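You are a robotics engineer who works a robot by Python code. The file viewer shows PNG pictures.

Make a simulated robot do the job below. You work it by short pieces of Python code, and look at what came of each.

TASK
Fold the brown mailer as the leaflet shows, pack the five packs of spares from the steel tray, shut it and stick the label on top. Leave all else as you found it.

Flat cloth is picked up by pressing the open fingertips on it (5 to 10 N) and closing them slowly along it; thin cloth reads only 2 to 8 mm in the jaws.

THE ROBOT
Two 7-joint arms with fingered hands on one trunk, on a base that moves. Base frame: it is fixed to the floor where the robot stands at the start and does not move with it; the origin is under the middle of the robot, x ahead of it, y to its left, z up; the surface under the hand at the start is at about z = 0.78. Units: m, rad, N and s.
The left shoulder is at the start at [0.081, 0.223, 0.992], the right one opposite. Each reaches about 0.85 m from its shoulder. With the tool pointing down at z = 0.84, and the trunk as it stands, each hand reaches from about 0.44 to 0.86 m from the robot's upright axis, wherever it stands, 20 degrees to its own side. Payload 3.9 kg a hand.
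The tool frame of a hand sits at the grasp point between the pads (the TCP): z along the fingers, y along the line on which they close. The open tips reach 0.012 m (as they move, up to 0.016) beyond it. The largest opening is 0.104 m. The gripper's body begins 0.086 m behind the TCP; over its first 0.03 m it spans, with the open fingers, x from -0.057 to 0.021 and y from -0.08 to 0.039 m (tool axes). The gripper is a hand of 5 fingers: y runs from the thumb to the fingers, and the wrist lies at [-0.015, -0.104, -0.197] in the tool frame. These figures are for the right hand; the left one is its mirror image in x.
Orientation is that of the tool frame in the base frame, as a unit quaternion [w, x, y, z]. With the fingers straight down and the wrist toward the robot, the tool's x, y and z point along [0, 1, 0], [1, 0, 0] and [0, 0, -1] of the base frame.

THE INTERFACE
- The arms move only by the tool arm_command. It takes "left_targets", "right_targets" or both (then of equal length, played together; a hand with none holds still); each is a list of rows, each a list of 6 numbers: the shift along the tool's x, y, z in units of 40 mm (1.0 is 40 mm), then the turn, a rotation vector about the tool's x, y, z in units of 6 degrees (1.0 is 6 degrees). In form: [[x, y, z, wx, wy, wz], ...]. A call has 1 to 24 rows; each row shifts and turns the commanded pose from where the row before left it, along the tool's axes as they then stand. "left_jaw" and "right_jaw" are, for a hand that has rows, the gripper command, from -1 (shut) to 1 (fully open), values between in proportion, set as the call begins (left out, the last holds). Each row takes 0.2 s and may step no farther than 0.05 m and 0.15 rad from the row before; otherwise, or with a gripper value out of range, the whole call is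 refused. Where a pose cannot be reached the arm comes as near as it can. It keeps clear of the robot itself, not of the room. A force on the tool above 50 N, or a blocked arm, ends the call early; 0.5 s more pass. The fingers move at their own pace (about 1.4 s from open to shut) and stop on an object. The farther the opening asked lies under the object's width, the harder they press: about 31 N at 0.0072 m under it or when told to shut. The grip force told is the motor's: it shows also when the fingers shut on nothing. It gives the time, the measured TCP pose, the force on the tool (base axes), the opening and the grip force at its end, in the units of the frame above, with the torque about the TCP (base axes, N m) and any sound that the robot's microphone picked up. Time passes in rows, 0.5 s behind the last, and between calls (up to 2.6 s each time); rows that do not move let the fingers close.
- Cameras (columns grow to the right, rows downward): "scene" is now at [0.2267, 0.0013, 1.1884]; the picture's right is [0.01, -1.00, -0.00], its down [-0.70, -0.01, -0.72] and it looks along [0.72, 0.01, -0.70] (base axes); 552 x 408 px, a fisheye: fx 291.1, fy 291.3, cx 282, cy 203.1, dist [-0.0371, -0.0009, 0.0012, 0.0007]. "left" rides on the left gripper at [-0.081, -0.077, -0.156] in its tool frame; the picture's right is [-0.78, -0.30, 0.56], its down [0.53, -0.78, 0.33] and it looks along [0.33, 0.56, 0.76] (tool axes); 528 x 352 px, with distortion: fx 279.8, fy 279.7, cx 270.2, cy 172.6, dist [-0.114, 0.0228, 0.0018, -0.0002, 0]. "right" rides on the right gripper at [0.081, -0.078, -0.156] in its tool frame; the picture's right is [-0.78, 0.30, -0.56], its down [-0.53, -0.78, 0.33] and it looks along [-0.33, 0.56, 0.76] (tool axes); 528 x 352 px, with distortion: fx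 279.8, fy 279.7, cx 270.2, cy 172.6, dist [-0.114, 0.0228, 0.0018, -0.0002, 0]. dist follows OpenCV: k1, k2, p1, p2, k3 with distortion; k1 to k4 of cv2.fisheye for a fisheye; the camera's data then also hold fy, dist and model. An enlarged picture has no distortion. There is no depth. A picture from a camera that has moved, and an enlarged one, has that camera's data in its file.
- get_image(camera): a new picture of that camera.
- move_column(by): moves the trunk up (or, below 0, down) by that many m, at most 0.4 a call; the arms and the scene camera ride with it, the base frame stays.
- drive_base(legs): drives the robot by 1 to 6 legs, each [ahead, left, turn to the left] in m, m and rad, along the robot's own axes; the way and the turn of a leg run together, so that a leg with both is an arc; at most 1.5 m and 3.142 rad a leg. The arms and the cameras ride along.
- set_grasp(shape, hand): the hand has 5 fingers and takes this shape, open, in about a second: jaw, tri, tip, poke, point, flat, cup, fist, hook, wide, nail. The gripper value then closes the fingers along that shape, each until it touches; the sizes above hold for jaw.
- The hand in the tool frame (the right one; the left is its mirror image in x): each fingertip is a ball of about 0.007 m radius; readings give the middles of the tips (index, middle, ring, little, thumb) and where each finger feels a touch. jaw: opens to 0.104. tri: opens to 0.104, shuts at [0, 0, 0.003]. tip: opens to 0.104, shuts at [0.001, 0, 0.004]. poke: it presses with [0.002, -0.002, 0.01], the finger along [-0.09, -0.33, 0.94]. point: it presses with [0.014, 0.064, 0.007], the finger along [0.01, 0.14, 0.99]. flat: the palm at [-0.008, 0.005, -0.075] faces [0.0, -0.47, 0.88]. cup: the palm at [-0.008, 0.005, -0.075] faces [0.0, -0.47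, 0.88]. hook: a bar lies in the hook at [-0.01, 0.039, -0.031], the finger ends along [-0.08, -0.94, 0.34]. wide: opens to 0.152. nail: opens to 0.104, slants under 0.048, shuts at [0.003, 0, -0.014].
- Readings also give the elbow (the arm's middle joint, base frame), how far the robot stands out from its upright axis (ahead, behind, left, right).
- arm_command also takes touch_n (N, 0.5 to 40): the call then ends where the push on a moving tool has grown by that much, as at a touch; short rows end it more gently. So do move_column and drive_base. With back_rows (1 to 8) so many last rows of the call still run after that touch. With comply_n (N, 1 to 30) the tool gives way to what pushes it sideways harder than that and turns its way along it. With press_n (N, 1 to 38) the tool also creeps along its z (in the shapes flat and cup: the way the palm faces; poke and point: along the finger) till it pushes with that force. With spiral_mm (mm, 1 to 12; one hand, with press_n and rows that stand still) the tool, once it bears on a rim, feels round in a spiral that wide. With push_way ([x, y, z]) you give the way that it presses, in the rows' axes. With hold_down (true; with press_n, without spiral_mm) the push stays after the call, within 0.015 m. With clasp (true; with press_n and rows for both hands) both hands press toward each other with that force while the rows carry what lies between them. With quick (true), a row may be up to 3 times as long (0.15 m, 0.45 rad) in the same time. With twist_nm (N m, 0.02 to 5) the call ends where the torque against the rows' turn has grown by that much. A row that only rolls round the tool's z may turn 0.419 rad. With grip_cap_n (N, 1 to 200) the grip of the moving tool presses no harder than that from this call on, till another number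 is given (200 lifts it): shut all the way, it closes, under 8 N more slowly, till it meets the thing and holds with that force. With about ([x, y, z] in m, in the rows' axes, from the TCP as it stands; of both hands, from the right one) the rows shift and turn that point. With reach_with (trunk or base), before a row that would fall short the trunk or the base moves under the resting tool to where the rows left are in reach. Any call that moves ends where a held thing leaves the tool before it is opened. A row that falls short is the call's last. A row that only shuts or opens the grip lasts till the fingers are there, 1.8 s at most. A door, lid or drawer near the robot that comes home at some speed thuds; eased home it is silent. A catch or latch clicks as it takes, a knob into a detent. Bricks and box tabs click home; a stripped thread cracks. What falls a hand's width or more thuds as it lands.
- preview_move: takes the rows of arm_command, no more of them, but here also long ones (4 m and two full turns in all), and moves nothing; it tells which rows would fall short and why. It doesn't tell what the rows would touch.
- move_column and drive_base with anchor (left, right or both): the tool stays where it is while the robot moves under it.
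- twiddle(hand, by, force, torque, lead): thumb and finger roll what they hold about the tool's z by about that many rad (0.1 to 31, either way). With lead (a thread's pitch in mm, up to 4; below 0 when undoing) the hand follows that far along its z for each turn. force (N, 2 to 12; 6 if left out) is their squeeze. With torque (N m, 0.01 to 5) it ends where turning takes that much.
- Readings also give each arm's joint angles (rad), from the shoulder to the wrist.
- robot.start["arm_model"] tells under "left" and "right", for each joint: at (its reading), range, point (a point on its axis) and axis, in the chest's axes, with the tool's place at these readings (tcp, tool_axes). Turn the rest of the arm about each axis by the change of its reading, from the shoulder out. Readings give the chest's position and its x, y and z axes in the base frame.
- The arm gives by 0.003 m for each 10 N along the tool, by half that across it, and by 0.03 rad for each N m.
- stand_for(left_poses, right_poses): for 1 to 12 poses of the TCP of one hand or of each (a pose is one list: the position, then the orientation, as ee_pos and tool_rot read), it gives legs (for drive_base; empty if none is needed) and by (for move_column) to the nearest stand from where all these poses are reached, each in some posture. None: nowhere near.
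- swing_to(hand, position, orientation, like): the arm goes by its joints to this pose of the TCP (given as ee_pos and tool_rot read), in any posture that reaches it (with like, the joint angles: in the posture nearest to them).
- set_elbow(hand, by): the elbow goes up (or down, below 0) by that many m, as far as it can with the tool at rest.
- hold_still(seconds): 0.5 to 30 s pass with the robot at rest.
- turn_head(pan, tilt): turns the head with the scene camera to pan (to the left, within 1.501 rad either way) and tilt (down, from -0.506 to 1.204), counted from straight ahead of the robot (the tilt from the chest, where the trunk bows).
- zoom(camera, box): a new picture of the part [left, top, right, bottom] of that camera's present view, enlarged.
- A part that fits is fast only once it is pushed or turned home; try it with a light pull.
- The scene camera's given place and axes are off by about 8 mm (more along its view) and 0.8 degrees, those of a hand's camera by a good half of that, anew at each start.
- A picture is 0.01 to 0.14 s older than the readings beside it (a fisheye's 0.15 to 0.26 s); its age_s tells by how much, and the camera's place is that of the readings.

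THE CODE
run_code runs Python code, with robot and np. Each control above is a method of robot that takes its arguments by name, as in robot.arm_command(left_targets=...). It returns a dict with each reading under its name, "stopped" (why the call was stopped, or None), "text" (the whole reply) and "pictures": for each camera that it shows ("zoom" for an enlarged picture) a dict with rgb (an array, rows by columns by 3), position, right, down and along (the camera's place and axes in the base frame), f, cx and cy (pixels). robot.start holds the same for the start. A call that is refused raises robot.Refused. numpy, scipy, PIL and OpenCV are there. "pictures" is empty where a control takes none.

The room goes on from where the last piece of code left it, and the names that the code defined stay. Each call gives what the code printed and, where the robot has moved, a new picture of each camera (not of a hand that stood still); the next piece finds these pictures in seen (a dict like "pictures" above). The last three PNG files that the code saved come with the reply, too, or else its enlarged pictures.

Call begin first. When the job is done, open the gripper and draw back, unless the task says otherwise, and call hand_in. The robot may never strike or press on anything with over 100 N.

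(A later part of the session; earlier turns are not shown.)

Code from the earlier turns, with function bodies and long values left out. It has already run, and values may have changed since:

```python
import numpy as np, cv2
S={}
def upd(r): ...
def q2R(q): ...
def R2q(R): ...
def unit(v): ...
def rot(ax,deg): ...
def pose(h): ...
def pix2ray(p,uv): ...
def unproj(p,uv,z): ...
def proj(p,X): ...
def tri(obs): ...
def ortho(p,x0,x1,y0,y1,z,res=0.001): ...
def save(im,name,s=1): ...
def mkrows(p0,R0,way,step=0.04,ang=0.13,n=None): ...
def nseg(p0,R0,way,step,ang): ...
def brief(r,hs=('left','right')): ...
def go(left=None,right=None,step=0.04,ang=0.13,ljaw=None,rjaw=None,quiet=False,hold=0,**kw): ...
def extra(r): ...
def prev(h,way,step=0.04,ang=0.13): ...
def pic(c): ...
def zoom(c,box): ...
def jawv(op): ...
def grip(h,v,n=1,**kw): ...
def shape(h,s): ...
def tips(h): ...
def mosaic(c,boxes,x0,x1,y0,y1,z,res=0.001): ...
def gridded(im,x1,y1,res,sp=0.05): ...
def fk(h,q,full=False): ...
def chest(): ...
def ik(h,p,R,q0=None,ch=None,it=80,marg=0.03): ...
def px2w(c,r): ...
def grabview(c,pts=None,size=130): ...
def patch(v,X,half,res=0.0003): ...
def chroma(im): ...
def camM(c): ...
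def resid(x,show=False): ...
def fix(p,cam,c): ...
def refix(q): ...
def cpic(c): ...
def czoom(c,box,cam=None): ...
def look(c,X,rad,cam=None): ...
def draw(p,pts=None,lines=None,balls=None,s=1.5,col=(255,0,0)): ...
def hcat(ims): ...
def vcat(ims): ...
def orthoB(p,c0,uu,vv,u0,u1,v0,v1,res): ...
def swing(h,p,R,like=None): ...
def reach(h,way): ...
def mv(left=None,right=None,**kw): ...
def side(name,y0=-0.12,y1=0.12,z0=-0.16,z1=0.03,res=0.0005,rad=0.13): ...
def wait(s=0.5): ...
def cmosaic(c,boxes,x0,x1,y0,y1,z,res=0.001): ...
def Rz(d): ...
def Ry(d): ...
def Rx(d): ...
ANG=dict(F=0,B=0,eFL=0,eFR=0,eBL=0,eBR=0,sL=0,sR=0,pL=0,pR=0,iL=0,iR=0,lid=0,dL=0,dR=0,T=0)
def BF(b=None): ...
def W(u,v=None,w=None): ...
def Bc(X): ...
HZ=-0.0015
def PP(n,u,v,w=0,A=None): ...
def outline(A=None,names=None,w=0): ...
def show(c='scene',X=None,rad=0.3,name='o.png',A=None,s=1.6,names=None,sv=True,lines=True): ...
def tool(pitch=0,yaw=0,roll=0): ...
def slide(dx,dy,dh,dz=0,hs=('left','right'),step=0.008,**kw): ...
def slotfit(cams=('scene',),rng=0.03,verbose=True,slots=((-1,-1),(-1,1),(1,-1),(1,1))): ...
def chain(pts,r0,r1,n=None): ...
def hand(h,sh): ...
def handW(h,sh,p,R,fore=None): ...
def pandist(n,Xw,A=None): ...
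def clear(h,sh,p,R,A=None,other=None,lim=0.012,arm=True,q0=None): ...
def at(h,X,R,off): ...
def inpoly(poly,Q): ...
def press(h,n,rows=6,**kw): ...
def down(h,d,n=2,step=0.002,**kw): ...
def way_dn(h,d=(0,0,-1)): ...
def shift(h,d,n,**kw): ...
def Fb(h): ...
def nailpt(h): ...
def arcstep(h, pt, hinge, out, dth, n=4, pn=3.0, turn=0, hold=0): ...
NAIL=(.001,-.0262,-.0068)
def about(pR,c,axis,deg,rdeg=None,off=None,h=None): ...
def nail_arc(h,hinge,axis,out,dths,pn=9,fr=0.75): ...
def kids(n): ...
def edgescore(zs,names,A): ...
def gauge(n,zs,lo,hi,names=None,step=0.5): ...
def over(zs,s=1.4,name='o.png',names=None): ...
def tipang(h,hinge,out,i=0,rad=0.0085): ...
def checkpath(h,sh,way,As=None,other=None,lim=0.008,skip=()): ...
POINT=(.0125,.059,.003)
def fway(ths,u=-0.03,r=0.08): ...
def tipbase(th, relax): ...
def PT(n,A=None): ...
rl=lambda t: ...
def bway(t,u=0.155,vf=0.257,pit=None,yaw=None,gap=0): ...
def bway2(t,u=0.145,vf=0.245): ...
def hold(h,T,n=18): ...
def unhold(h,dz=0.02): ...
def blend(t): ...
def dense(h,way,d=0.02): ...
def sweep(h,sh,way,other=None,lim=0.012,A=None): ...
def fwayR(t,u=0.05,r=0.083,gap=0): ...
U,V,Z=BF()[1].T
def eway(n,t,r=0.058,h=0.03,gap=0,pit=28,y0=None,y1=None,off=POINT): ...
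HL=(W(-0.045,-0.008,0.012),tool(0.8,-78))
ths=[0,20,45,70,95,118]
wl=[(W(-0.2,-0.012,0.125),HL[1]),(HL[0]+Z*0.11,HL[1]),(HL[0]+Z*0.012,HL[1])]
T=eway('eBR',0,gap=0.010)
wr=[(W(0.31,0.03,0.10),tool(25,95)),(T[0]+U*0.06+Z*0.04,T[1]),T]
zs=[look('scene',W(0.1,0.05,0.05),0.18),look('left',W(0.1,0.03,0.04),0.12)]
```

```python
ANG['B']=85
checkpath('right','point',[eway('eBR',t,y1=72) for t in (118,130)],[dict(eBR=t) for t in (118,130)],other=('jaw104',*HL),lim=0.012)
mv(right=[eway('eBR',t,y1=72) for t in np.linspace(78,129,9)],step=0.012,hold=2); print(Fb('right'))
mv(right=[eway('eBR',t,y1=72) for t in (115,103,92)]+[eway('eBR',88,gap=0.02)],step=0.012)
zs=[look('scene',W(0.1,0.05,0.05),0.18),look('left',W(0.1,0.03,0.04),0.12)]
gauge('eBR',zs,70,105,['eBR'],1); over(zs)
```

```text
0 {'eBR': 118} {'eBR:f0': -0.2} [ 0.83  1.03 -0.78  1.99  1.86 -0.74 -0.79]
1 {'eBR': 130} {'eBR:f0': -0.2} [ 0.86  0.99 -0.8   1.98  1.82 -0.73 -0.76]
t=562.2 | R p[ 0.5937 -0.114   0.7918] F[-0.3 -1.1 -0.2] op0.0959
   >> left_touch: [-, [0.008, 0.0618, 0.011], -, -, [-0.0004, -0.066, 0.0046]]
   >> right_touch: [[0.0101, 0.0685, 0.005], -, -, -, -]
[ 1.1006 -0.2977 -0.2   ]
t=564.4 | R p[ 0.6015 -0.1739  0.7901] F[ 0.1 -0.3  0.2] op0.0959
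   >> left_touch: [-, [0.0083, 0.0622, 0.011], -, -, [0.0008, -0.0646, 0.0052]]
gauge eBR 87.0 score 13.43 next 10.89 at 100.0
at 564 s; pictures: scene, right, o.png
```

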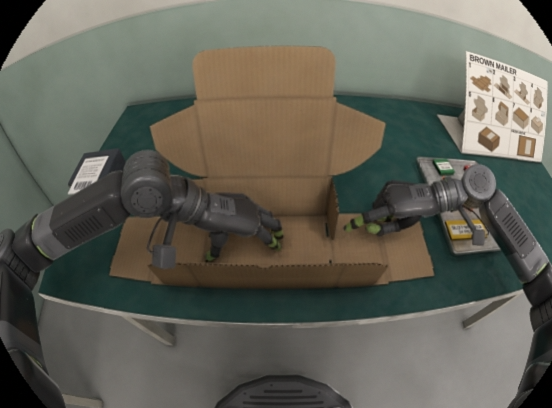

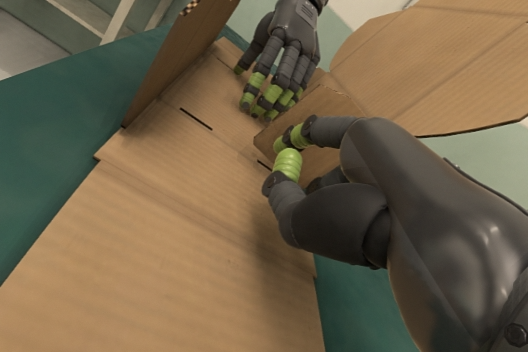

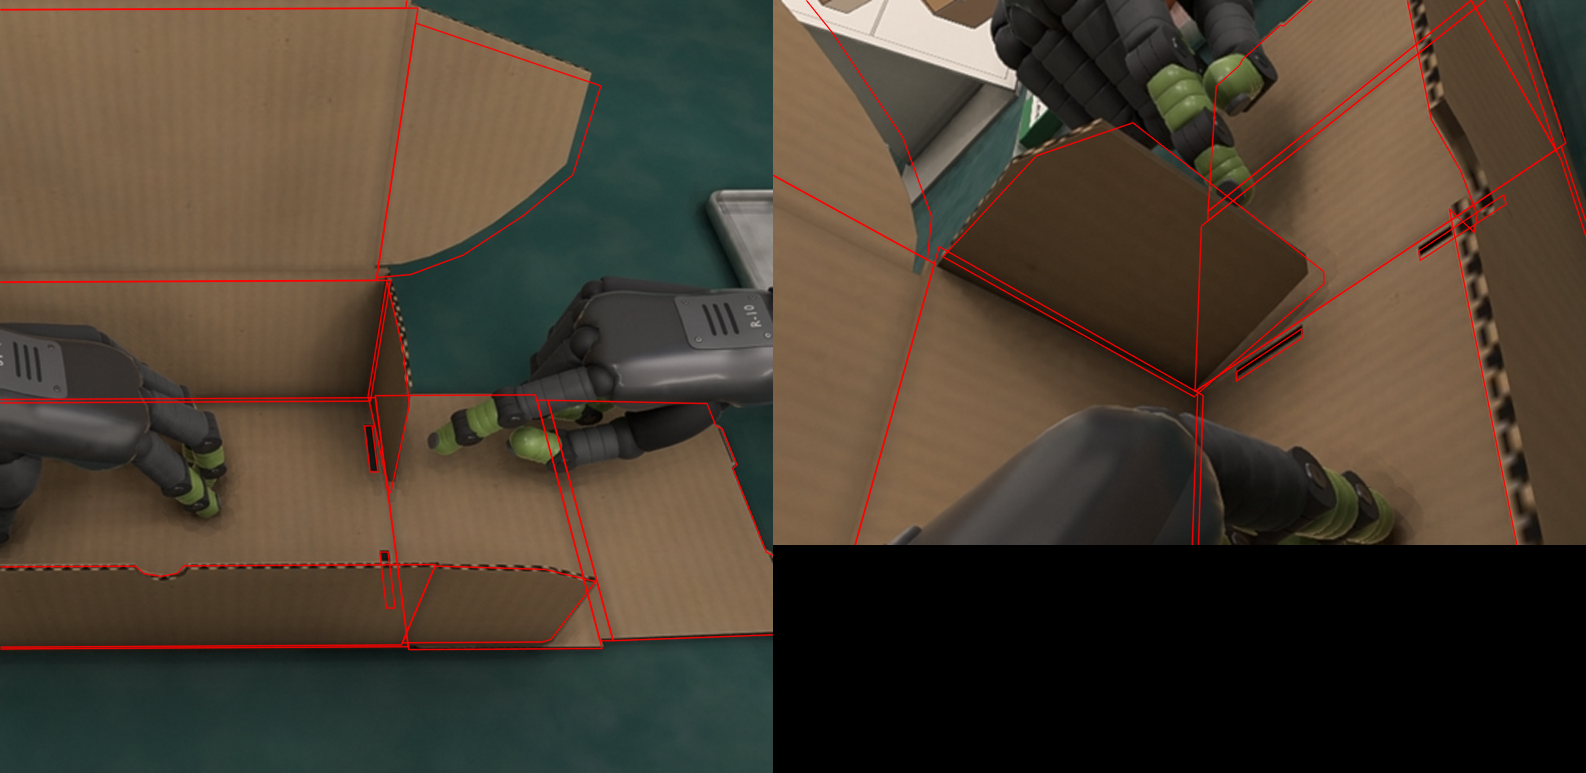

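```python
ANG['B']=82.5
for y0,pit in ((45,28),(55,28),(55,20)):
    print(y0,pit)
    ths=[0,20,60,100,130]
    checkpath('right','point',[eway('eFR',t,y0=y0,y1=95,pit=pit,r=0.06) for t in ths],[dict(eFR=t) for t in ths],other=('jaw104',*HL),lim=0.012)
```

```text
45 28
0 {'eFR': 0} {'IK': 0.022, 'eFR:f0': -0.2} [ 1.2   1.72 -1.69  2.48  1.78  0.06 -0.68]
1 {'eFR': 20} {'eFR:f0': -0.2} [ 1.39  1.66 -1.73  2.43  2.06 -0.11 -0.92]
2 {'eFR': 60} {'eFR:f0': -0.2} [ 1.6   1.4  -1.79  2.12  2.55 -0.46 -1.39]
3 {'eFR': 100} {'eFR:f0': -0.2} [ 1.61  1.13 -1.74  1.86  2.64 -0.75 -1.51]
4 {'eFR': 130} {'eFR:f0': -0.2, 'eBR:f1': 1.5, 'eBR:f2': -3.3, 'eBR:f3': 7.9} [ 1.62  1.02 -1.74  1.82  2.63 -0.79 -1.52]
55 28
0 {'eFR': 0} {'eFR:f0': -0.2} [ 0.98  1.71 -1.38  2.46  2.78 -0.1  -1.67]
1 {'eFR': 20} {'eFR:f0': -0.2} [ 0.73  1.62 -1.03  2.32  2.58 -0.29 -1.45]
2 {'eFR': 60} {'eFR:f0': -0.2} [ 0.77  1.3  -0.83  2.05  2.27 -0.71 -1.19]
3 {'eFR': 100} {'eFR:f0': -0.2} [ 0.93  1.02 -0.85  1.84  2.17 -1.02 -1.18]
4 {'eFR': 130} {'eFR:f0': -0.2, 'eBR:f1': 1.5, 'eBR:f2': -3.3, 'eBR:f3': 7.9} [ 0.98  0.92 -0.89  1.82  2.14 -1.07 -1.16]
55 20
0 {'eFR': 0} {'IK': 0.005, 'eFR:f0': -0.2} [ 0.26  1.8  -0.6   2.48  1.92 -0.09 -0.66]
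1 {'eFR': 20} {'eFR:f0': -0.2} [ 0.43  1.61 -0.6   2.36  1.99 -0.38 -0.78]
2 {'eFR': 60} {'eFR:f0': -0.2} [ 0.61  1.17 -0.49  2.09  1.9  -0.95 -0.83]
3 {'eFR': 100} {'eFR:f0': -0.2} [ 0.84  0.9  -0.61  1.89  1.89 -1.23 -0.93]
4 {'eFR': 130} {'eFR:f0': -0.2, 'eBR:f1': 2.3, 'eBR:f2': -6.5, 'eBR:f3': 3.6} [ 0.9   0.81 -0.66  1.87  1.86 -1.28 -0.93]
at 564 s; pictures: none, as the robot has not moved
```

```python
ew=lambda t,gap=0: eway('eFR',t,y0=62,y1=78,pit=30,r=0.06,gap=gap)
ths=[0,20,60,100,120,130]
checkpath('right','point',[ew(t) for t in ths],[dict(eFR=t) for t in ths],other=('jaw104',*HL),lim=0.012)
p,R=pose('right'); T=ew(0,0.008)
wr=[(p+U*0.075,None),(T[0]+U*0.05+Z*0.01,T[1]),T]
w=sweep('right','point',wr,other=('jaw104',*HL),lim=0.012)
if 'IK' not in w and reach('right',wr+[ew(t) for t in ths]):
    mv(right=wr[:2]); mv(right=T,step=0.012); print(Bc(tips('right')[0]),S['right_joint angles'])
    mv(right=[ew(t) for t in np.linspace(0,120,17)],step=0.012,hold=2); print(Fb('right'))
    mv(right=[ew(t) for t in (108,96,84)]+[ew(80,0.02)],step=0.012)
    zs=[look('scene',W(0.1,-0.02,0.05),0.18),look('left',W(0.1,-0.03,0.04),0.12)]
    gauge('F',zs[:1],80,95,['F']); gauge('eFR',zs,65,105,['eFR'],1); over(zs)
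```

```text
0 {'eFR': 0} {'eFR:f0': -0.2} [ 1.02  1.67 -1.39  2.35  2.83 -0.28 -1.76]
1 {'eFR': 20} {'eFR:f0': -0.2} [ 0.99  1.59 -1.29  2.26  2.69 -0.36 -1.59]
2 {'eFR': 60} {'eFR:f0': -0.2} [ 1.01  1.4  -1.18  2.12  2.44 -0.5  -1.32]
3 {'eFR': 100} {'eFR:f0': -0.2} [ 1.1   1.24 -1.2   2.05  2.3  -0.57 -1.19]
4 {'eFR': 120} {'eFR:f0': -0.2} [ 1.13  1.18 -1.23  2.05  2.24 -0.57 -1.13]
5 {'eFR': 130} {'eFR:f0': -0.2, 'eBR:f2': 9.4} [ 1.14  1.17 -1.25  2.08  2.2  -0.54 -1.09]
sweep right {'eFR:f0': (7.8, 14)}
t=567.4 | R p[ 0.458  -0.2507  0.7947] F[ 0.   0.1 -1.5] op0.0959
   >> left_touch: [-, [0.0068, 0.0619, 0.011], -, -, [-0.0002, -0.0639, 0.0053]]
t=568.8 | R p[ 0.461  -0.1992  0.7836] F[0.1 0.2 0.2] op0.0959
   >> left_touch: [-, [0.0069, 0.0619, 0.0104], -, -, [0.0014, -0.0646, 0.0053]]
[ 0.1723 -0.095   0.0314] [1.332, 1.698, -1.693, 2.393, 2.709, -0.279, -1.658]
t=572.8 | R p[ 0.55   -0.1215  0.7887] F[ 0.1 -1.3 -0.7] op0.0959
   off right 0.0031 m 0.7 deg
   >> left_touch: [-, [0.0075, 0.0623, 0.0119], -, -, [-0.0005, -0.0643, 0.0049]]
   >> right_touch: [[0.0181, 0.0683, 0.0057], -, -, -, -]
[ 1.2998  0.1028 -0.7   ]
t=574.9 | R p[ 0.5406 -0.1801  0.7863] F[-0.2  0.4  0.2] op0.0959
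   >> left_touch: [-, [0.0068, 0.0621, 0.0107], -, -, [-0.0001, -0.0642, 0.005]]
gauge F 86.0 score 10.14 next 2.94 at 91.5
gauge eFR 80.0 score 15.15 next 7.44 at 101.0
at 575 s; pictures: scene, right, o.png
```

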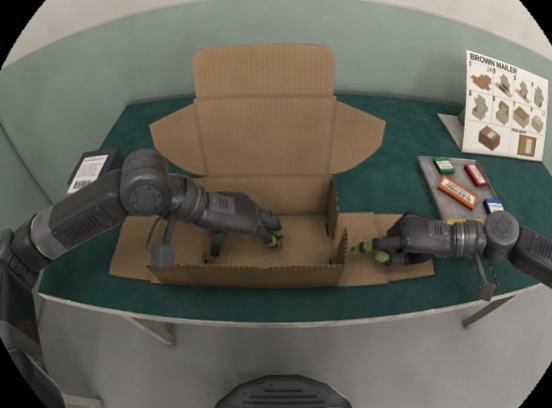

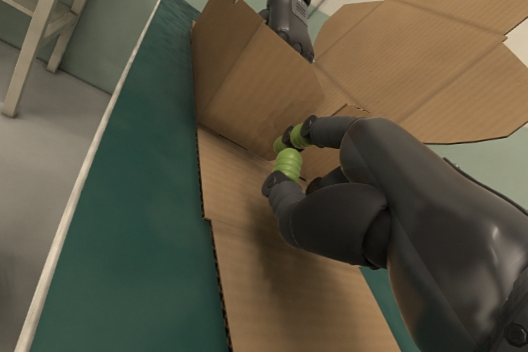

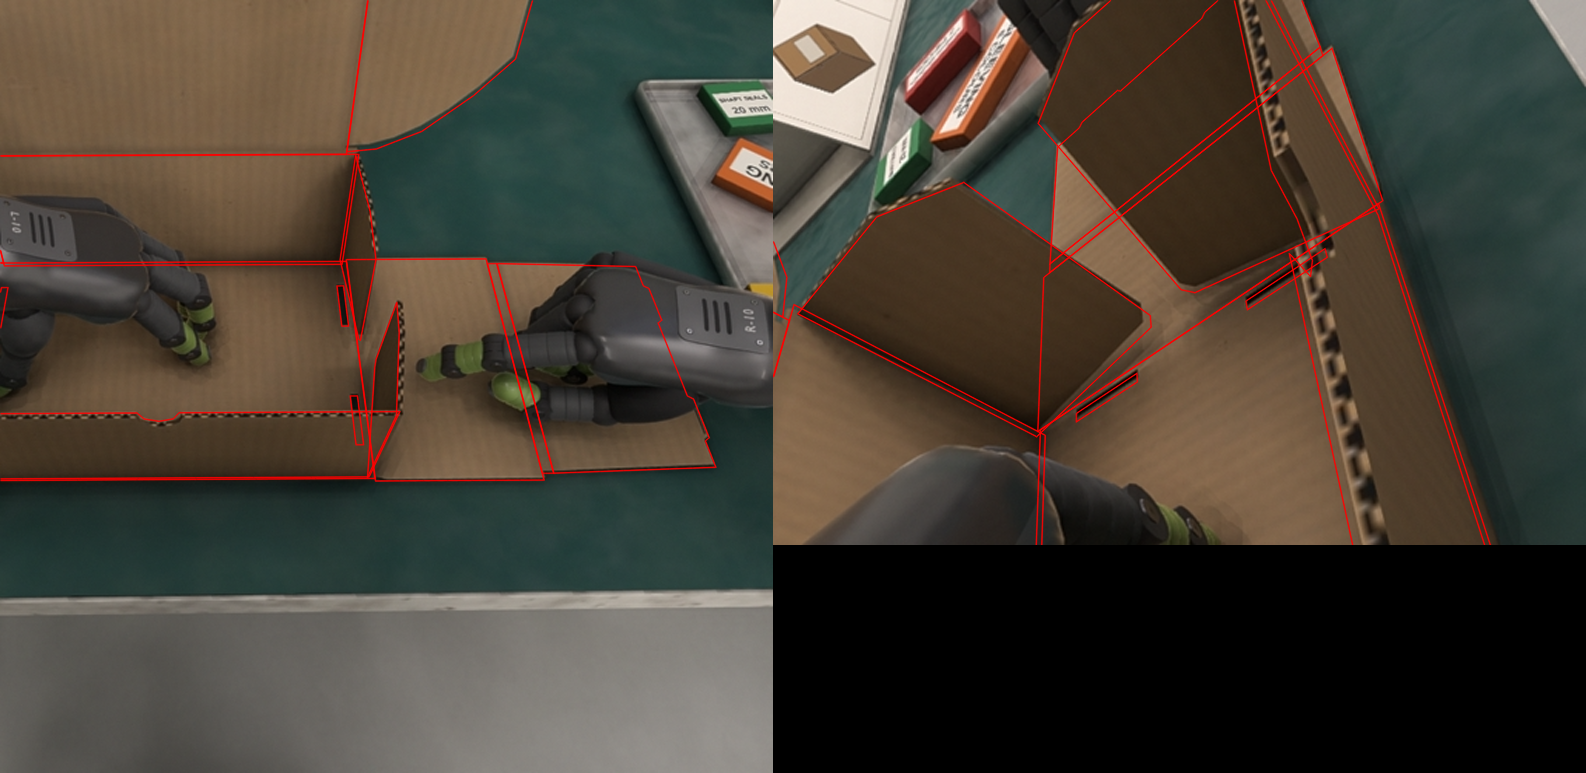

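```python
mv(right=[ew(t) for t in np.linspace(82,133,9)],step=0.012,hold=2); print(Fb('right'))
mv(right=[ew(t) for t in (118,104,92)]+[ew(88,0.02)],step=0.012)
zs=[look('scene',W(0.1,-0.02,0.05),0.18),look('left',W(0.1,-0.03,0.04),0.12)]
gauge('F',zs[:1],80,95,['F']); gauge('eFR',zs,65,105,['eFR'],1); over(zs)
p,R=pose('right'); mv(right=[(p+U*0.04+Z*0.02,None),(W(0.24,-0.03,0.16),tool(10,78))])
shape('right','jaw')
unhold('left'); p,R=pose('left')
wl=[(p+Z*0.11,None),(W(-0.27,-0.02,0.15),tool(20,-85))]; sweep('left','jaw104',wl)
mv(left=wl); shape('left','point')
```

```text
t=577.8 | R p[ 0.5415 -0.1073  0.7884] F[ 0.7 -0.3  0.7] op0.0004
   >> left_touch: [-, [0.0061, 0.0623, 0.0119], -, -, [0.0, -0.0643, 0.0051]]
   >> right_touch: [[0.0178, 0.0696, 0.0037], -, -, -, -]
[0.2985 0.7006 0.7   ]
t=581.0 | R p[ 0.5464 -0.1731  0.7878] F[-0.1  0.6 -0.1] op0.0004
   >> left_touch: [-, [0.0082, 0.0622, 0.0113], -, -, [0.0003, -0.0643, 0.0053]]
gauge F 82.5 score 11.23 next 3.51 at 92.0
gauge eFR 91.0 score 14.46 next 7.88 at 105.0
t=582.7 | R p[ 0.5367 -0.2153  0.9455] F[-0.5  0.  -0.3] op0.0004
   off right 0.0033 m 0.4 deg
   >> left_touch: [-, [0.0065, 0.062, 0.0108], -, -, [0.0005, -0.0636, 0.0048]]
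t=583.6 | R p[ 0.5367 -0.2149  0.9452] F[-1.1  0.3  0.6] op0.0957
   >> left_touch: [-, [0.0074, 0.0621, 0.0108], -, -, [-0.0004, -0.0645, 0.0051]]
sweep left {}
t=588.5 | L p[0.5517 0.2963 0.9332] F[ 0.6 -1.2 -0.7] op0.0988
t=590.5 | L p[0.5517 0.2962 0.9331] F[0.8 0.5 0.4] op0.0002
at 591 s; pictures: scene, right, left, o.png
```

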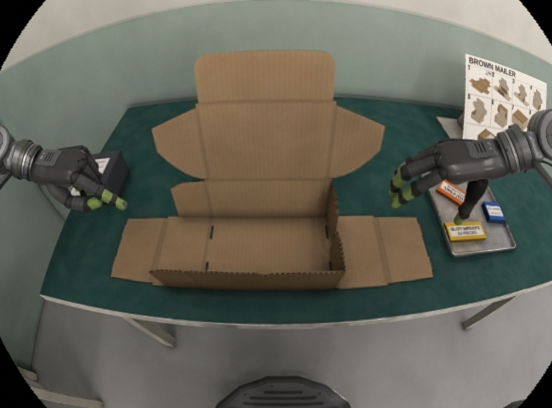

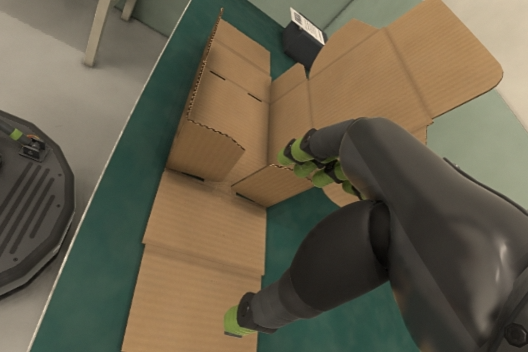

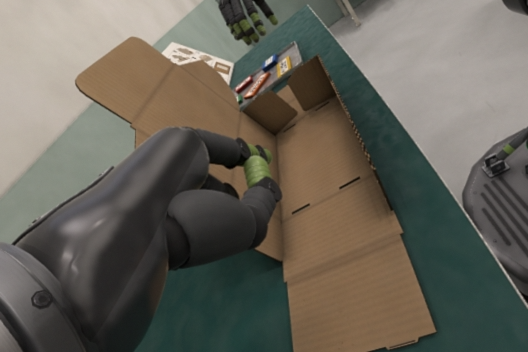

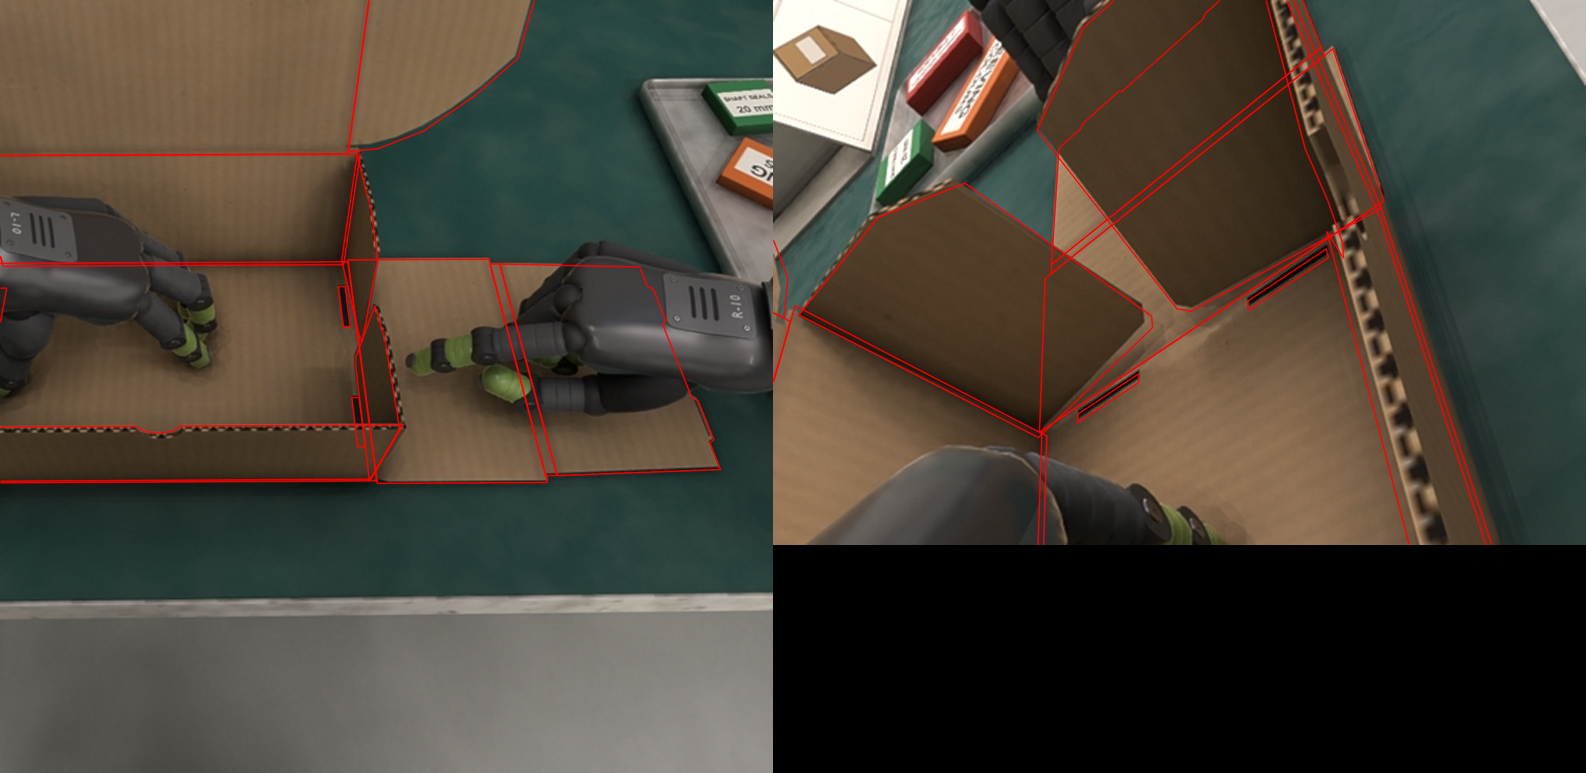

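```python
slotfit(('scene','left','right')); U,V,Z=BF()[1].T
ANG.update(F=82,B=82)
HR=(W(0.025,-0.008,0.012),tool(0.8,78))
print(clear('right','jaw104',*HR,lim=0.025))
ewB=lambda t,gap=0: eway('eBL',t,y0=103,y1=72,pit=20,r=0.06,h=0.035,gap=gap)
ths=[0,20,60,100,120,133]
checkpath('left','point',[ewB(t) for t in ths],[dict(eBL=t) for t in ths],other=('jaw104',*HR),lim=0.03,skip=('table:f0',))
ewF=lambda t,gap=0: eway('eFL',t,y0=62,y1=78,pit=30,r=0.06,gap=gap)
checkpath('left','point',[ewF(t) for t in ths],[dict(eFL=t,eBL=88) for t in ths],other=('jaw104',*HR),lim=0.012)
z=look('scene',[0.73,0.44,0.83],0.1)
```

```text
slotfit n=10  x=0.5690 y=0.0260 hd=-0.07  (d 0.0003 -0.0003 0.05) res 0.0019
({'base:f0': 2.8, 'base:f3': 24.8, 'base:f1': 1.8, 'base:thumb': 2.2, 'base:f2': 5.8, 'eFR:thumb': 22.8, 'table:f2': 8.8, 'table:f1': 4.8, 'table:thumb': 5.2, 'table:f0': 5.8}, array([ 1.7591,  0.6163, -1.706 ,  1.9783,  1.5116, -0.7863,  0.0057]))
0 {'eBL': 0} {'eBL:f1': 29.9, 'eBL:thumb': 18.7, 'eBL:f0': -0.2, 'sL:f0': 27.0, 'disp:flange': 22.0} [ 1.35  0.73 -0.99  0.94  2.15 -1.69 -1.59]
1 {'eBL': 20} {'eBL:thumb': 22.0, 'eBL:f0': -0.2, 'sL:f0': 27.9, 'disp:flange': 22.1} [ 1.26  0.87 -0.95  1.2   2.19 -1.54 -1.46]
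2 {'eBL': 60} {'eBL:thumb': 29.6, 'eBL:f0': -0.2} [ 1.1   1.09 -0.91  1.61  2.2  -1.22 -1.24]
3 {'eBL': 100} {'eBL:f0': -0.2} [ 1.04  1.19 -0.94  1.89  2.09 -0.91 -0.97]
4 {'eBL': 120} {'eBL:f0': -0.2, 'dL:f3': 25.6, 'dL:palm': 24.2} [ 1.06  1.18 -0.97  1.96  1.97 -0.8  -0.82]
5 {'eBL': 133} {'B:f2': 23.8, 'B:f3': 28.7, 'eBL:f1': 24.5, 'eBL:f2': 22.6, 'eBL:f0': -0.2, 'eBL:f3': 27.9, 'dL:f2': 27.1, 'dL:f3': 16.2, 'dL:palm': 14.8, 'other:f0': 23.6} [ 1.08  1.14 -0.99  1.95  1.93 -0.8  -0.77]
0 {'eFL': 0, 'eBL': 88} {'eFL:f0': -0.2} [ 1.44  1.77 -1.81  2.24  2.83 -0.5  -1.8 ]
1 {'eFL': 20, 'eBL': 88} {'eFL:f0': -0.2} [ 1.45  1.68 -1.75  2.15  2.8  -0.55 -1.74]
2 {'eFL': 60, 'eBL': 88} {'eFL:f0': -0.2} [ 1.46  1.51 -1.68  2.03  2.74 -0.62 -1.63]
3 {'eFL': 100, 'eBL': 88} {'eFL:f0': -0.2} [ 1.49  1.37 -1.67  1.99  2.67 -0.63 -1.55]
4 {'eFL': 120, 'eBL': 88} {'eFL:f0': -0.2} [ 1.5   1.32 -1.68  2.    2.65 -0.61 -1.52]
5 {'eFL': 133, 'eBL': 88} {'eFL:f0': -0.2, 'eBL:f2': 11.2} [ 1.5   1.31 -1.69  2.04  2.62 -0.57 -1.5 ]
at 598 s; pictures: 810_zoom.png, 811_zoom.png, 813_zoom.png
```

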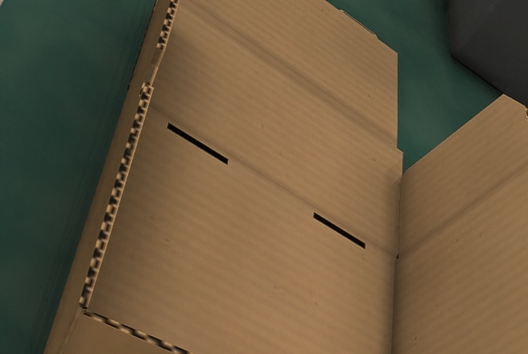

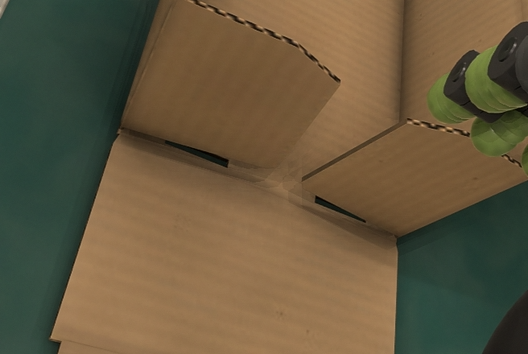

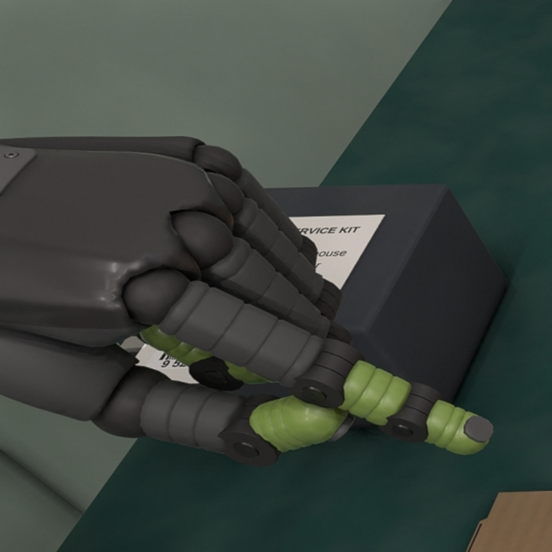

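```python
b=unproj(z,[(511,277)],0.78)[0]; d=pix2ray(z,[(445,184)])[0]; o=z['position']; t=((b-o)[:2]@d[:2])/(d[:2]@d[:2]); print(b,o+d*t)
top=(o+d*t)[2]
wr=[(HR[0]+Z*0.125+U*0.06,HR[1]),(HR[0]+Z*0.115,HR[1]),(HR[0]+Z*0.012,HR[1])]
sweep('right','jaw104',wr,lim=0.01)
T=ewB(0,0.010)
wl=[(T[0]-U*0.07+Z*0.09,T[1]),(T[0]-U*0.035+Z*0.035,T[1]),T]
w=sweep('left','point',wl,other=('jaw104',*HR),lim=0.025)
if top<0.87:
    mv(right=wr,rjaw=1); hold('right',HR,16)
    mv(left=wl[:2]); mv(left=T,step=0.012); print(Bc(tips('left')[0]))
    mv(left=[ewB(t) for t in np.linspace(0,127,18)],step=0.012,hold=2); print(Fb('left'))
    mv(left=[ewB(t) for t in (113,100,88)]+[ewB(84,0.02)],step=0.012)
    zs=[look('scene',W(-0.1,0.04,0.07),0.2),look('right',W(-0.1,0.03,0.04),0.12)]
    gauge('B',zs[:1],72,95,['dL','T','lid']); gauge('eBL',zs,65,105,['eBL'],1); over(zs)
```

```text
[0.7974 0.3903 0.78  ] [0.7951 0.3932 0.8506]
sweep right {}
sweep left {'eBL:f0': (8.2, 13), 'eBL:thumb': (23.4, 14), 'disp:flange': (20.8, 14)}
t=603.6 | R p[0.5592 0.0007 0.8057] F[ 1.  -0.1 -0.1] op0.0957
   >> right_touch: [-, [-0.0103, 0.0625, 0.0126], -, -, -]
t=609.8 | R p[0.5627 0.0013 0.7928] F[-2.2 -5.2 19.6] op0.0934
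   >> right_touch: [-, [-0.009, 0.0627, 0.0118], -, -, [0.0028, -0.065, 0.0067]]
t=612.4 | L p[0.6927 0.2885 0.8318] F[-0.3  0.5 -1.4] op0.0002
   >> right_touch: [-, [-0.0091, 0.0615, 0.0107], -, -, [0.0027, -0.0638, 0.0081]]
t=614.5 | L p[0.6947 0.2517 0.7965] F[ 0.2 -1.1  0. ] op0.0002
   >> right_touch: [-, [-0.0085, 0.0617, 0.0118], -, -, [0.0032, -0.0625, 0.0082]]
[-0.1738  0.1     0.0309]
t=620.5 | L p[0.5926 0.1709 0.8047] F[-1.   0.8  0.6] op0.0962
   >> left_touch: [[-0.011, 0.0693, 0.0048], -, -, -, -]
   >> right_touch: [-, [-0.0092, 0.062, 0.0117], -, -, [0.0027, -0.0609, 0.008]]
[-0.7988 -1.001   0.6   ]
t=623.4 | L p[0.5975 0.2339 0.8077] F[-0.2 -0.2  0.8] op0.0001
   >> right_touch: [-, [-0.009, 0.0611, 0.0112], -, -, [0.0013, -0.062, 0.0082]]
gauge B 80.5 score 24.20 next 4.58 at 76.0
gauge eBL 93.0 score 19.68 next 12.06 at 104.0
at 626 s; pictures: scene, right, left, o.png
```

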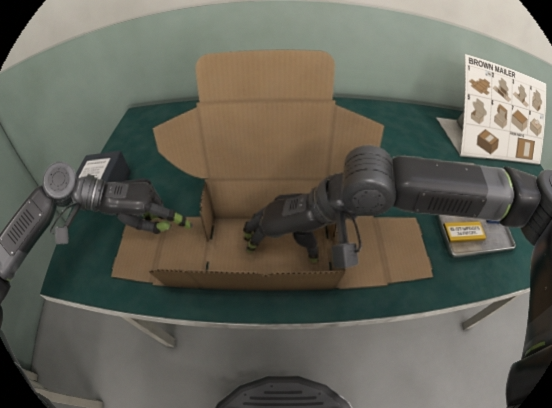

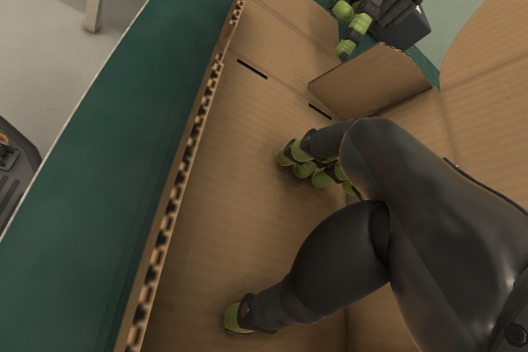

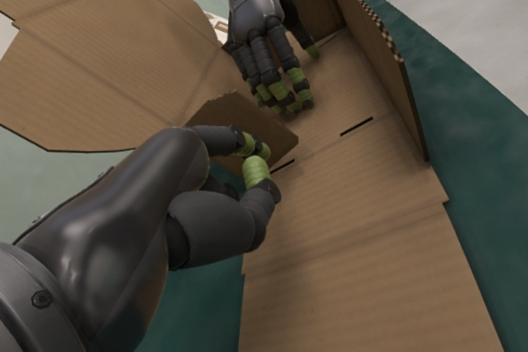

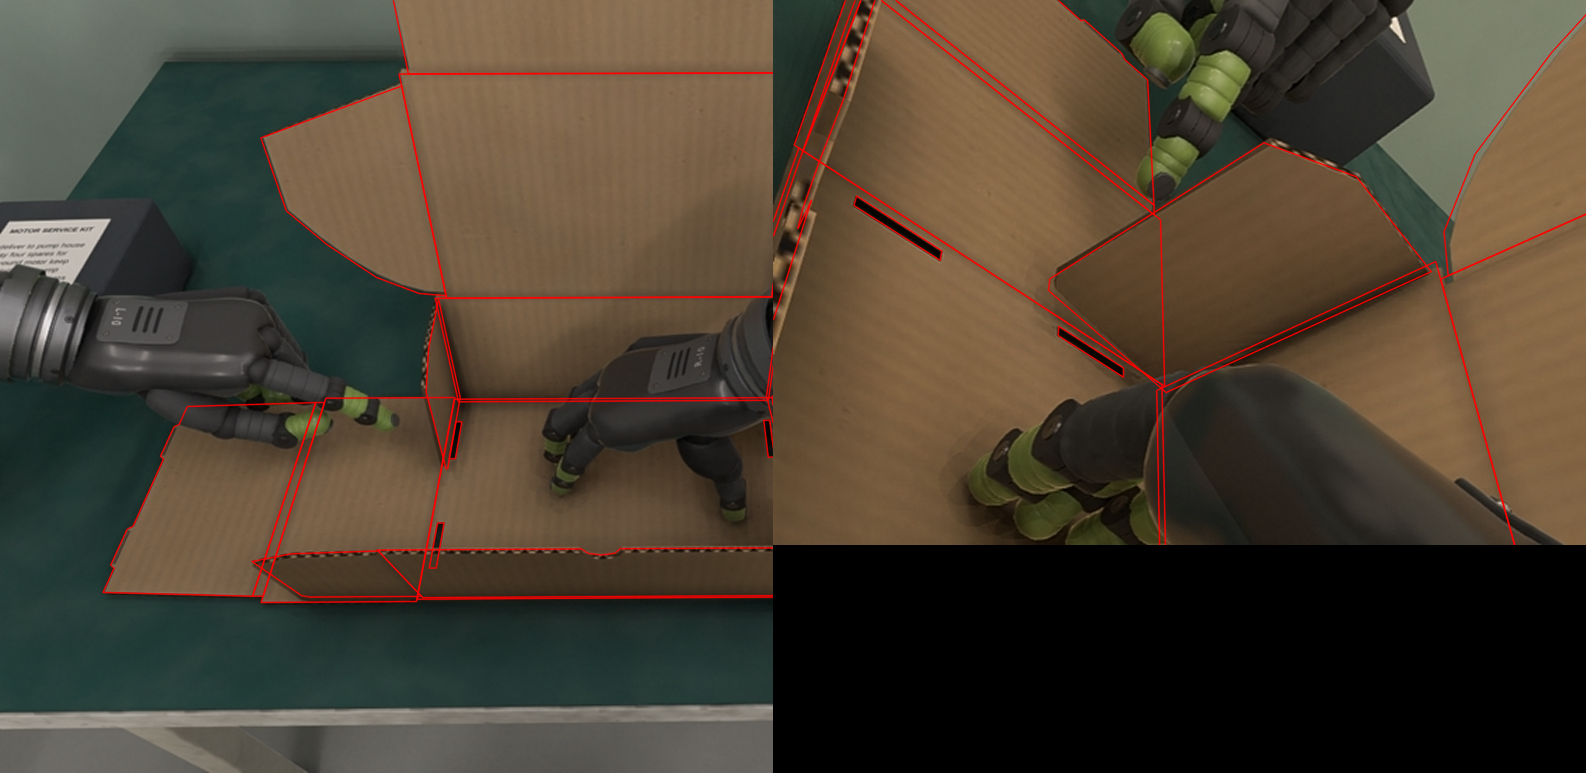

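```python
ANG['eBL']=90
p,R=pose('left'); T=ewF(0,0.008)
wl=[(p-U*0.075,None),(T[0]-U*0.05+Z*0.01,T[1]),T]
w=sweep('left','point',wl,other=('jaw104',*HR),lim=0.015)
if 'IK' not in w and reach('left',wl+[ewF(t) for t in ths]):
    mv(left=wl[:2]); mv(left=T,step=0.012); print(Bc(tips('left')[0]),S['left_joint angles'])
    mv(left=[ewF(t) for t in np.linspace(0,128,18)],step=0.012,hold=2); print(Fb('left'))
    mv(left=[ewF(t) for t in (114,100,88)]+[ewF(84,0.02)],step=0.012)
    zs=[look('scene',W(-0.1,-0.0,0.07),0.18),look('right',W(-0.1,-0.02,0.04),0.12)]
    gauge('F',zs[:1],75,95,['F']); gauge('eFL',zs,65,105,['eFL'],1); over(zs)
```

```text
sweep left {'eFL:f0': (7.8, 13)}
t=630.7 | L p[0.4595 0.3033 0.7929] F[ 0.3  0.5 -0.3] op0.0001
   >> right_touch: [-, [-0.0085, 0.0614, 0.0109], -, -, [0.0019, -0.0619, 0.0078]]
t=633.7 | L p[0.4591 0.2513 0.7814] F[ 0.3 -0.7 -1.3] op0.0001
   >> right_touch: [-, [-0.0087, 0.0619, 0.0116], -, -, [0.0043, -0.0642, 0.008]]
[-0.1711 -0.0967  0.0297] [1.553, 1.784, -1.922, 2.25, 2.777, -0.504, -1.768]
t=639.5 | L p[0.5412 0.1669 0.7924] F[0.8 1.2 1. ] op0.0001
   >> left_touch: [[-0.0175, 0.068, 0.0055], -, -, -, -]
   >> right_touch: [-, [-0.0091, 0.0626, 0.0123], -, -, [0.0038, -0.0628, 0.0073]]
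[-1.201   0.7986  1.    ]
t=642.7 | L p[0.543 0.229 0.793] F[-0.2  0.1 -0.5] op0.0001
   >> right_touch: [-, [-0.0082, 0.0622, 0.0117], -, -, [0.0038, -0.0634, 0.0078]]
gauge F 84.5 score 10.65 next 3.05 at 91.0
gauge eFL 100.0 score 11.17 next 8.13 at 94.0
at 645 s; pictures: scene, left, o.png
```

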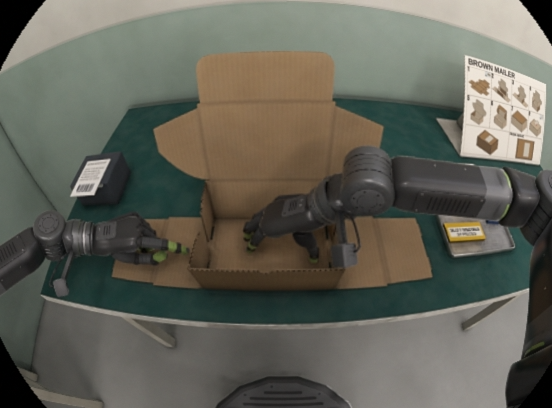

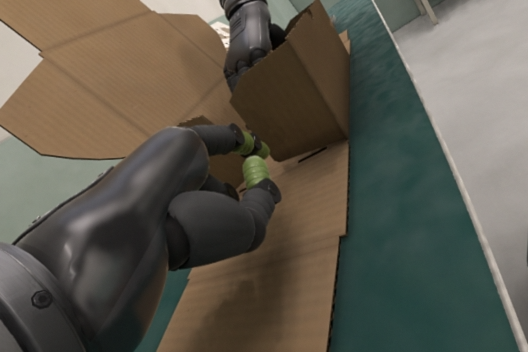

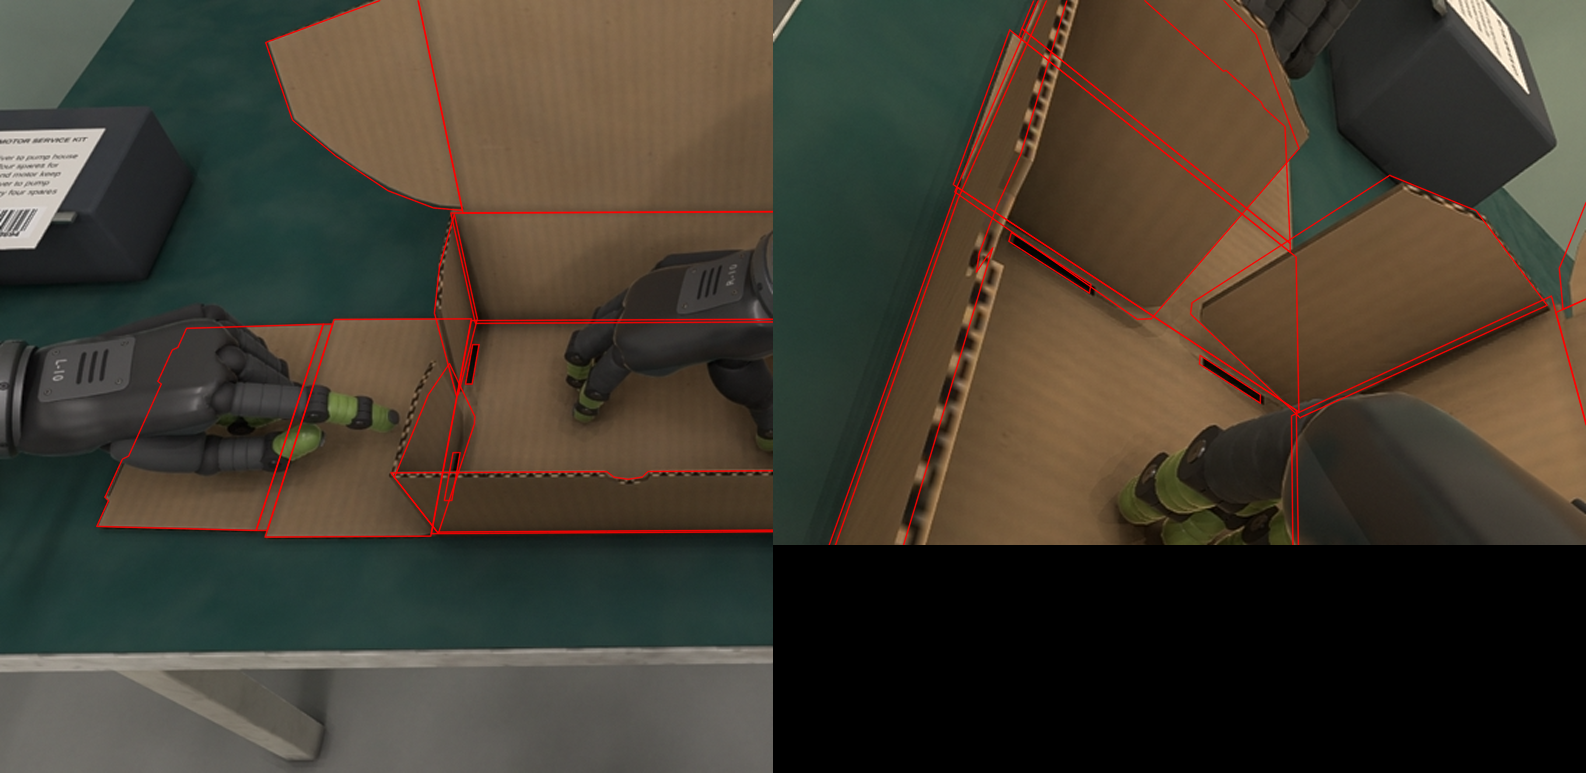

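```python
ANG.update(eFL=93,F=84.5,B=80)
p,R=pose('left'); mv(left=[(p-U*0.05+Z*0.05,None),(W(-0.31,-0.01,0.06),tool(10,-88))])
shape('left','nail'); grip('left',jawv(0.046)); wait(0.5)
slotfit(('scene','right'))
U,V,Z=BF()[1].T
TL=at('left',W(-0.3135,-0.004,-0.0025),tool(4,-90),NAIL)
q=None
for th in (0,20,40,60,80):
    T=about(TL,W(-0.217,0,HZ),V,th,0.65*th,NAIL,'left')
    o,q=clear('left','nail46',*T,A=dict(pL=th/2,iL=th/2),other=('jaw104',*HR),q0=q,lim=0.02); print(th,Bc(T[0]),o,np.round(q,2))
z1,a=show('left',X=W(-0.29,0,0),rad=0.1,s=1.5)
```

```text
t=649.1 | L p[0.56   0.3365 0.8405] F[ 0.1 -0.3 -0.5] op0.0001
   >> right_touch: [-, [-0.0089, 0.062, 0.0111], -, -, [0.004, -0.0631, 0.0079]]
t=650.3 | L p[0.5601 0.3361 0.8405] F[-0.3 -1.   0.3] op0.0988
   >> right_touch: [-, [-0.0093, 0.0617, 0.0114], -, -, [0.0037, -0.0628, 0.0076]]
t=652.5 | L p[0.56   0.3361 0.8406] F[-0.6 -0.1 -0.1] op0.0453
   >> right_touch: [-, [-0.0097, 0.0611, 0.0114], -, -, [0.0043, -0.0626, 0.0076]]
slotfit n=4  x=0.5696 y=0.0262 hd=-0.10  (d 0.0006 0.0003 -0.03) res 0.0015
0 [-0.2869 -0.003  -0.0075] {'iL:f1': 15.6, 'iL:thumb': 0.2, 'iL:f0': 2.0, 'table:f1': 18.6, 'table:thumb': 1.4, 'table:f0': 5.0} [ 1.58  1.29 -1.57  1.7   2.21 -1.18 -1.36]
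20 [-0.2832 -0.003   0.0198] {'iL:f1': 18.6, 'iL:thumb': 0.3, 'iL:f0': 8.6} [ 1.72  1.25 -1.59  1.81  1.97 -1.27 -1.08]
40 [-0.2698 -0.003   0.0436] {'iL:thumb': 0.3, 'iL:f0': 15.1} [ 1.83  1.14 -1.61  1.89  1.8  -1.4  -0.83]
60 [-0.2486 -0.003   0.061 ] {'iL:thumb': 0.2} [ 1.9   0.97 -1.65  1.93  1.68 -1.55 -0.61]
80 [-0.2223 -0.003   0.0693] {'eBL:f1': 19.8, 'eBL:f2': 19.0, 'eBL:palm': 18.6, 'iL:thumb': 0.2} [ 1.94  0.77 -1.71  1.92  1.61 -1.69 -0.43]
at 657 s; pictures: scene, left, o.png
```

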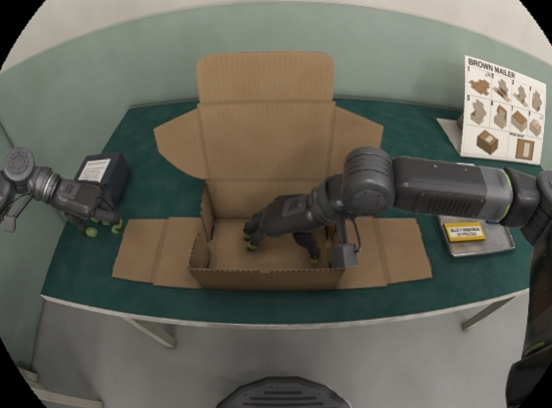

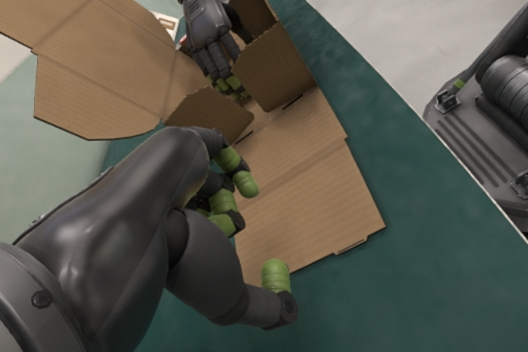

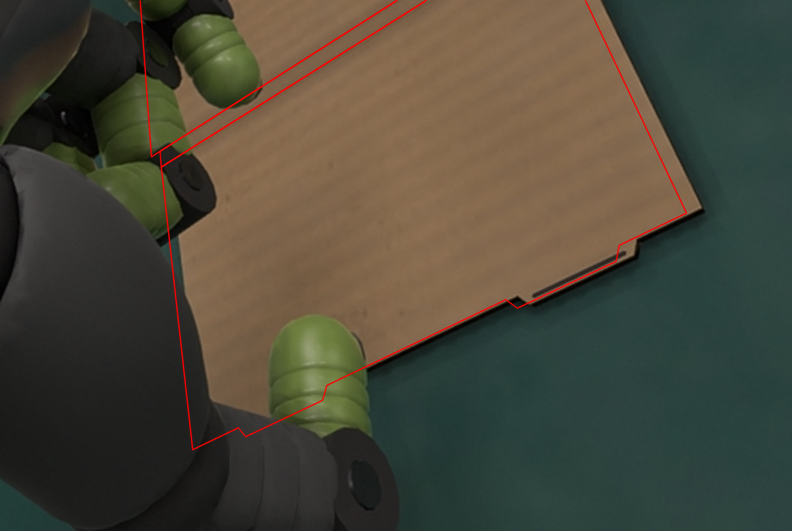

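```python
def nail_set(h,TL,inward):
    mv(**{h:(TL[0]-inward*0.010+Z*0.012,TL[1])},quiet=True)
    go(**{h:(TL[0]-inward*0.010+Z*0.0035,TL[1])},quiet=True)
    press(h,2,rows=6,push_way=way_dn(h)); print(Bc(tips(h)[[0,4]]))
    shift(h,inward*0.012,6,press_n=2,push_way=way_dn(h)); print(Bc(tips(h)[[0,4]]),Fb(h))
nail_set('left',TL,U)
T0=pose('left')
way=[about(T0,W(-0.205,0,HZ),V,th,0.8*th,NAIL,'left') for th in [1,2.5,4.5,7,10,13,16,19,22,25]]
rows=[[0]*6]*3+mkrows(*T0,way,n=[1]*len(way))
r=upd(robot.arm_command(left_targets=rows,press_n=8,push_way=way_dn('left',U*np.cos(0.04)-Z*np.sin(0.04)))); brief(r); extra(r)
print(Bc(tips('left')[[0,4]]),Fb('left'))
z=look('scene',W(-0.23,0,0.03),0.13)
```

```text
>> right_touch: [-, [-0.0092, 0.062, 0.0111], -, -, [0.0039, -0.0632, 0.0083]]
   >> right_touch: [-, [-0.0094, 0.0617, 0.0125], -, -, [0.0039, -0.0633, 0.008]]
t=664.0 | L p[0.5679 0.323  0.7749] F[0.4 0.5 0.6] op0.0453
   >> left_touch: [-, -, -, -, [0.0018, -0.0272, -0.0065]]
   >> right_touch: [-, [-0.0086, 0.0613, 0.0121], -, -, [0.0029, -0.0623, 0.0073]]
[[-0.2676 -0.0034  0.0074]
 [-0.3281 -0.0033  0.0048]]
t=666.0 | L p[0.5678 0.3128 0.7759] F[-0.7  4.1  2.3] op0.0464
   >> left_touch: [-, -, -, -, [0.0006, -0.0262, -0.0066]]
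   >> right_touch: [-, [-0.0085, 0.0619, 0.0119], -, -, [0.0029, -0.0635, 0.0079]]
[[-0.2574 -0.0033  0.0085]
 [-0.3185 -0.0035  0.0049]] [-4.0988 -0.7069  2.3   ]
t=669.4 | L p[0.5664 0.3075 0.8117] F[-0.4  7.7  2.5] op0.0446 | R p[0.562  0.0022 0.7935] F[-2.3 -2.4 16.7] op0.0928
   >> left_touch: [-, -, -, -, [0.0016, -0.0247, -0.0062]]
   >> right_touch: [-, [-0.0085, 0.0623, 0.0122], -, -, [0.0028, -0.063, 0.0073]]
[[-0.2485 -0.0046  0.0335]
 [-0.3061 -0.0052  0.0514]] [-7.6993 -0.413   2.5   ]
at 671 s; pictures: scene, left, 867_zoom.png
```

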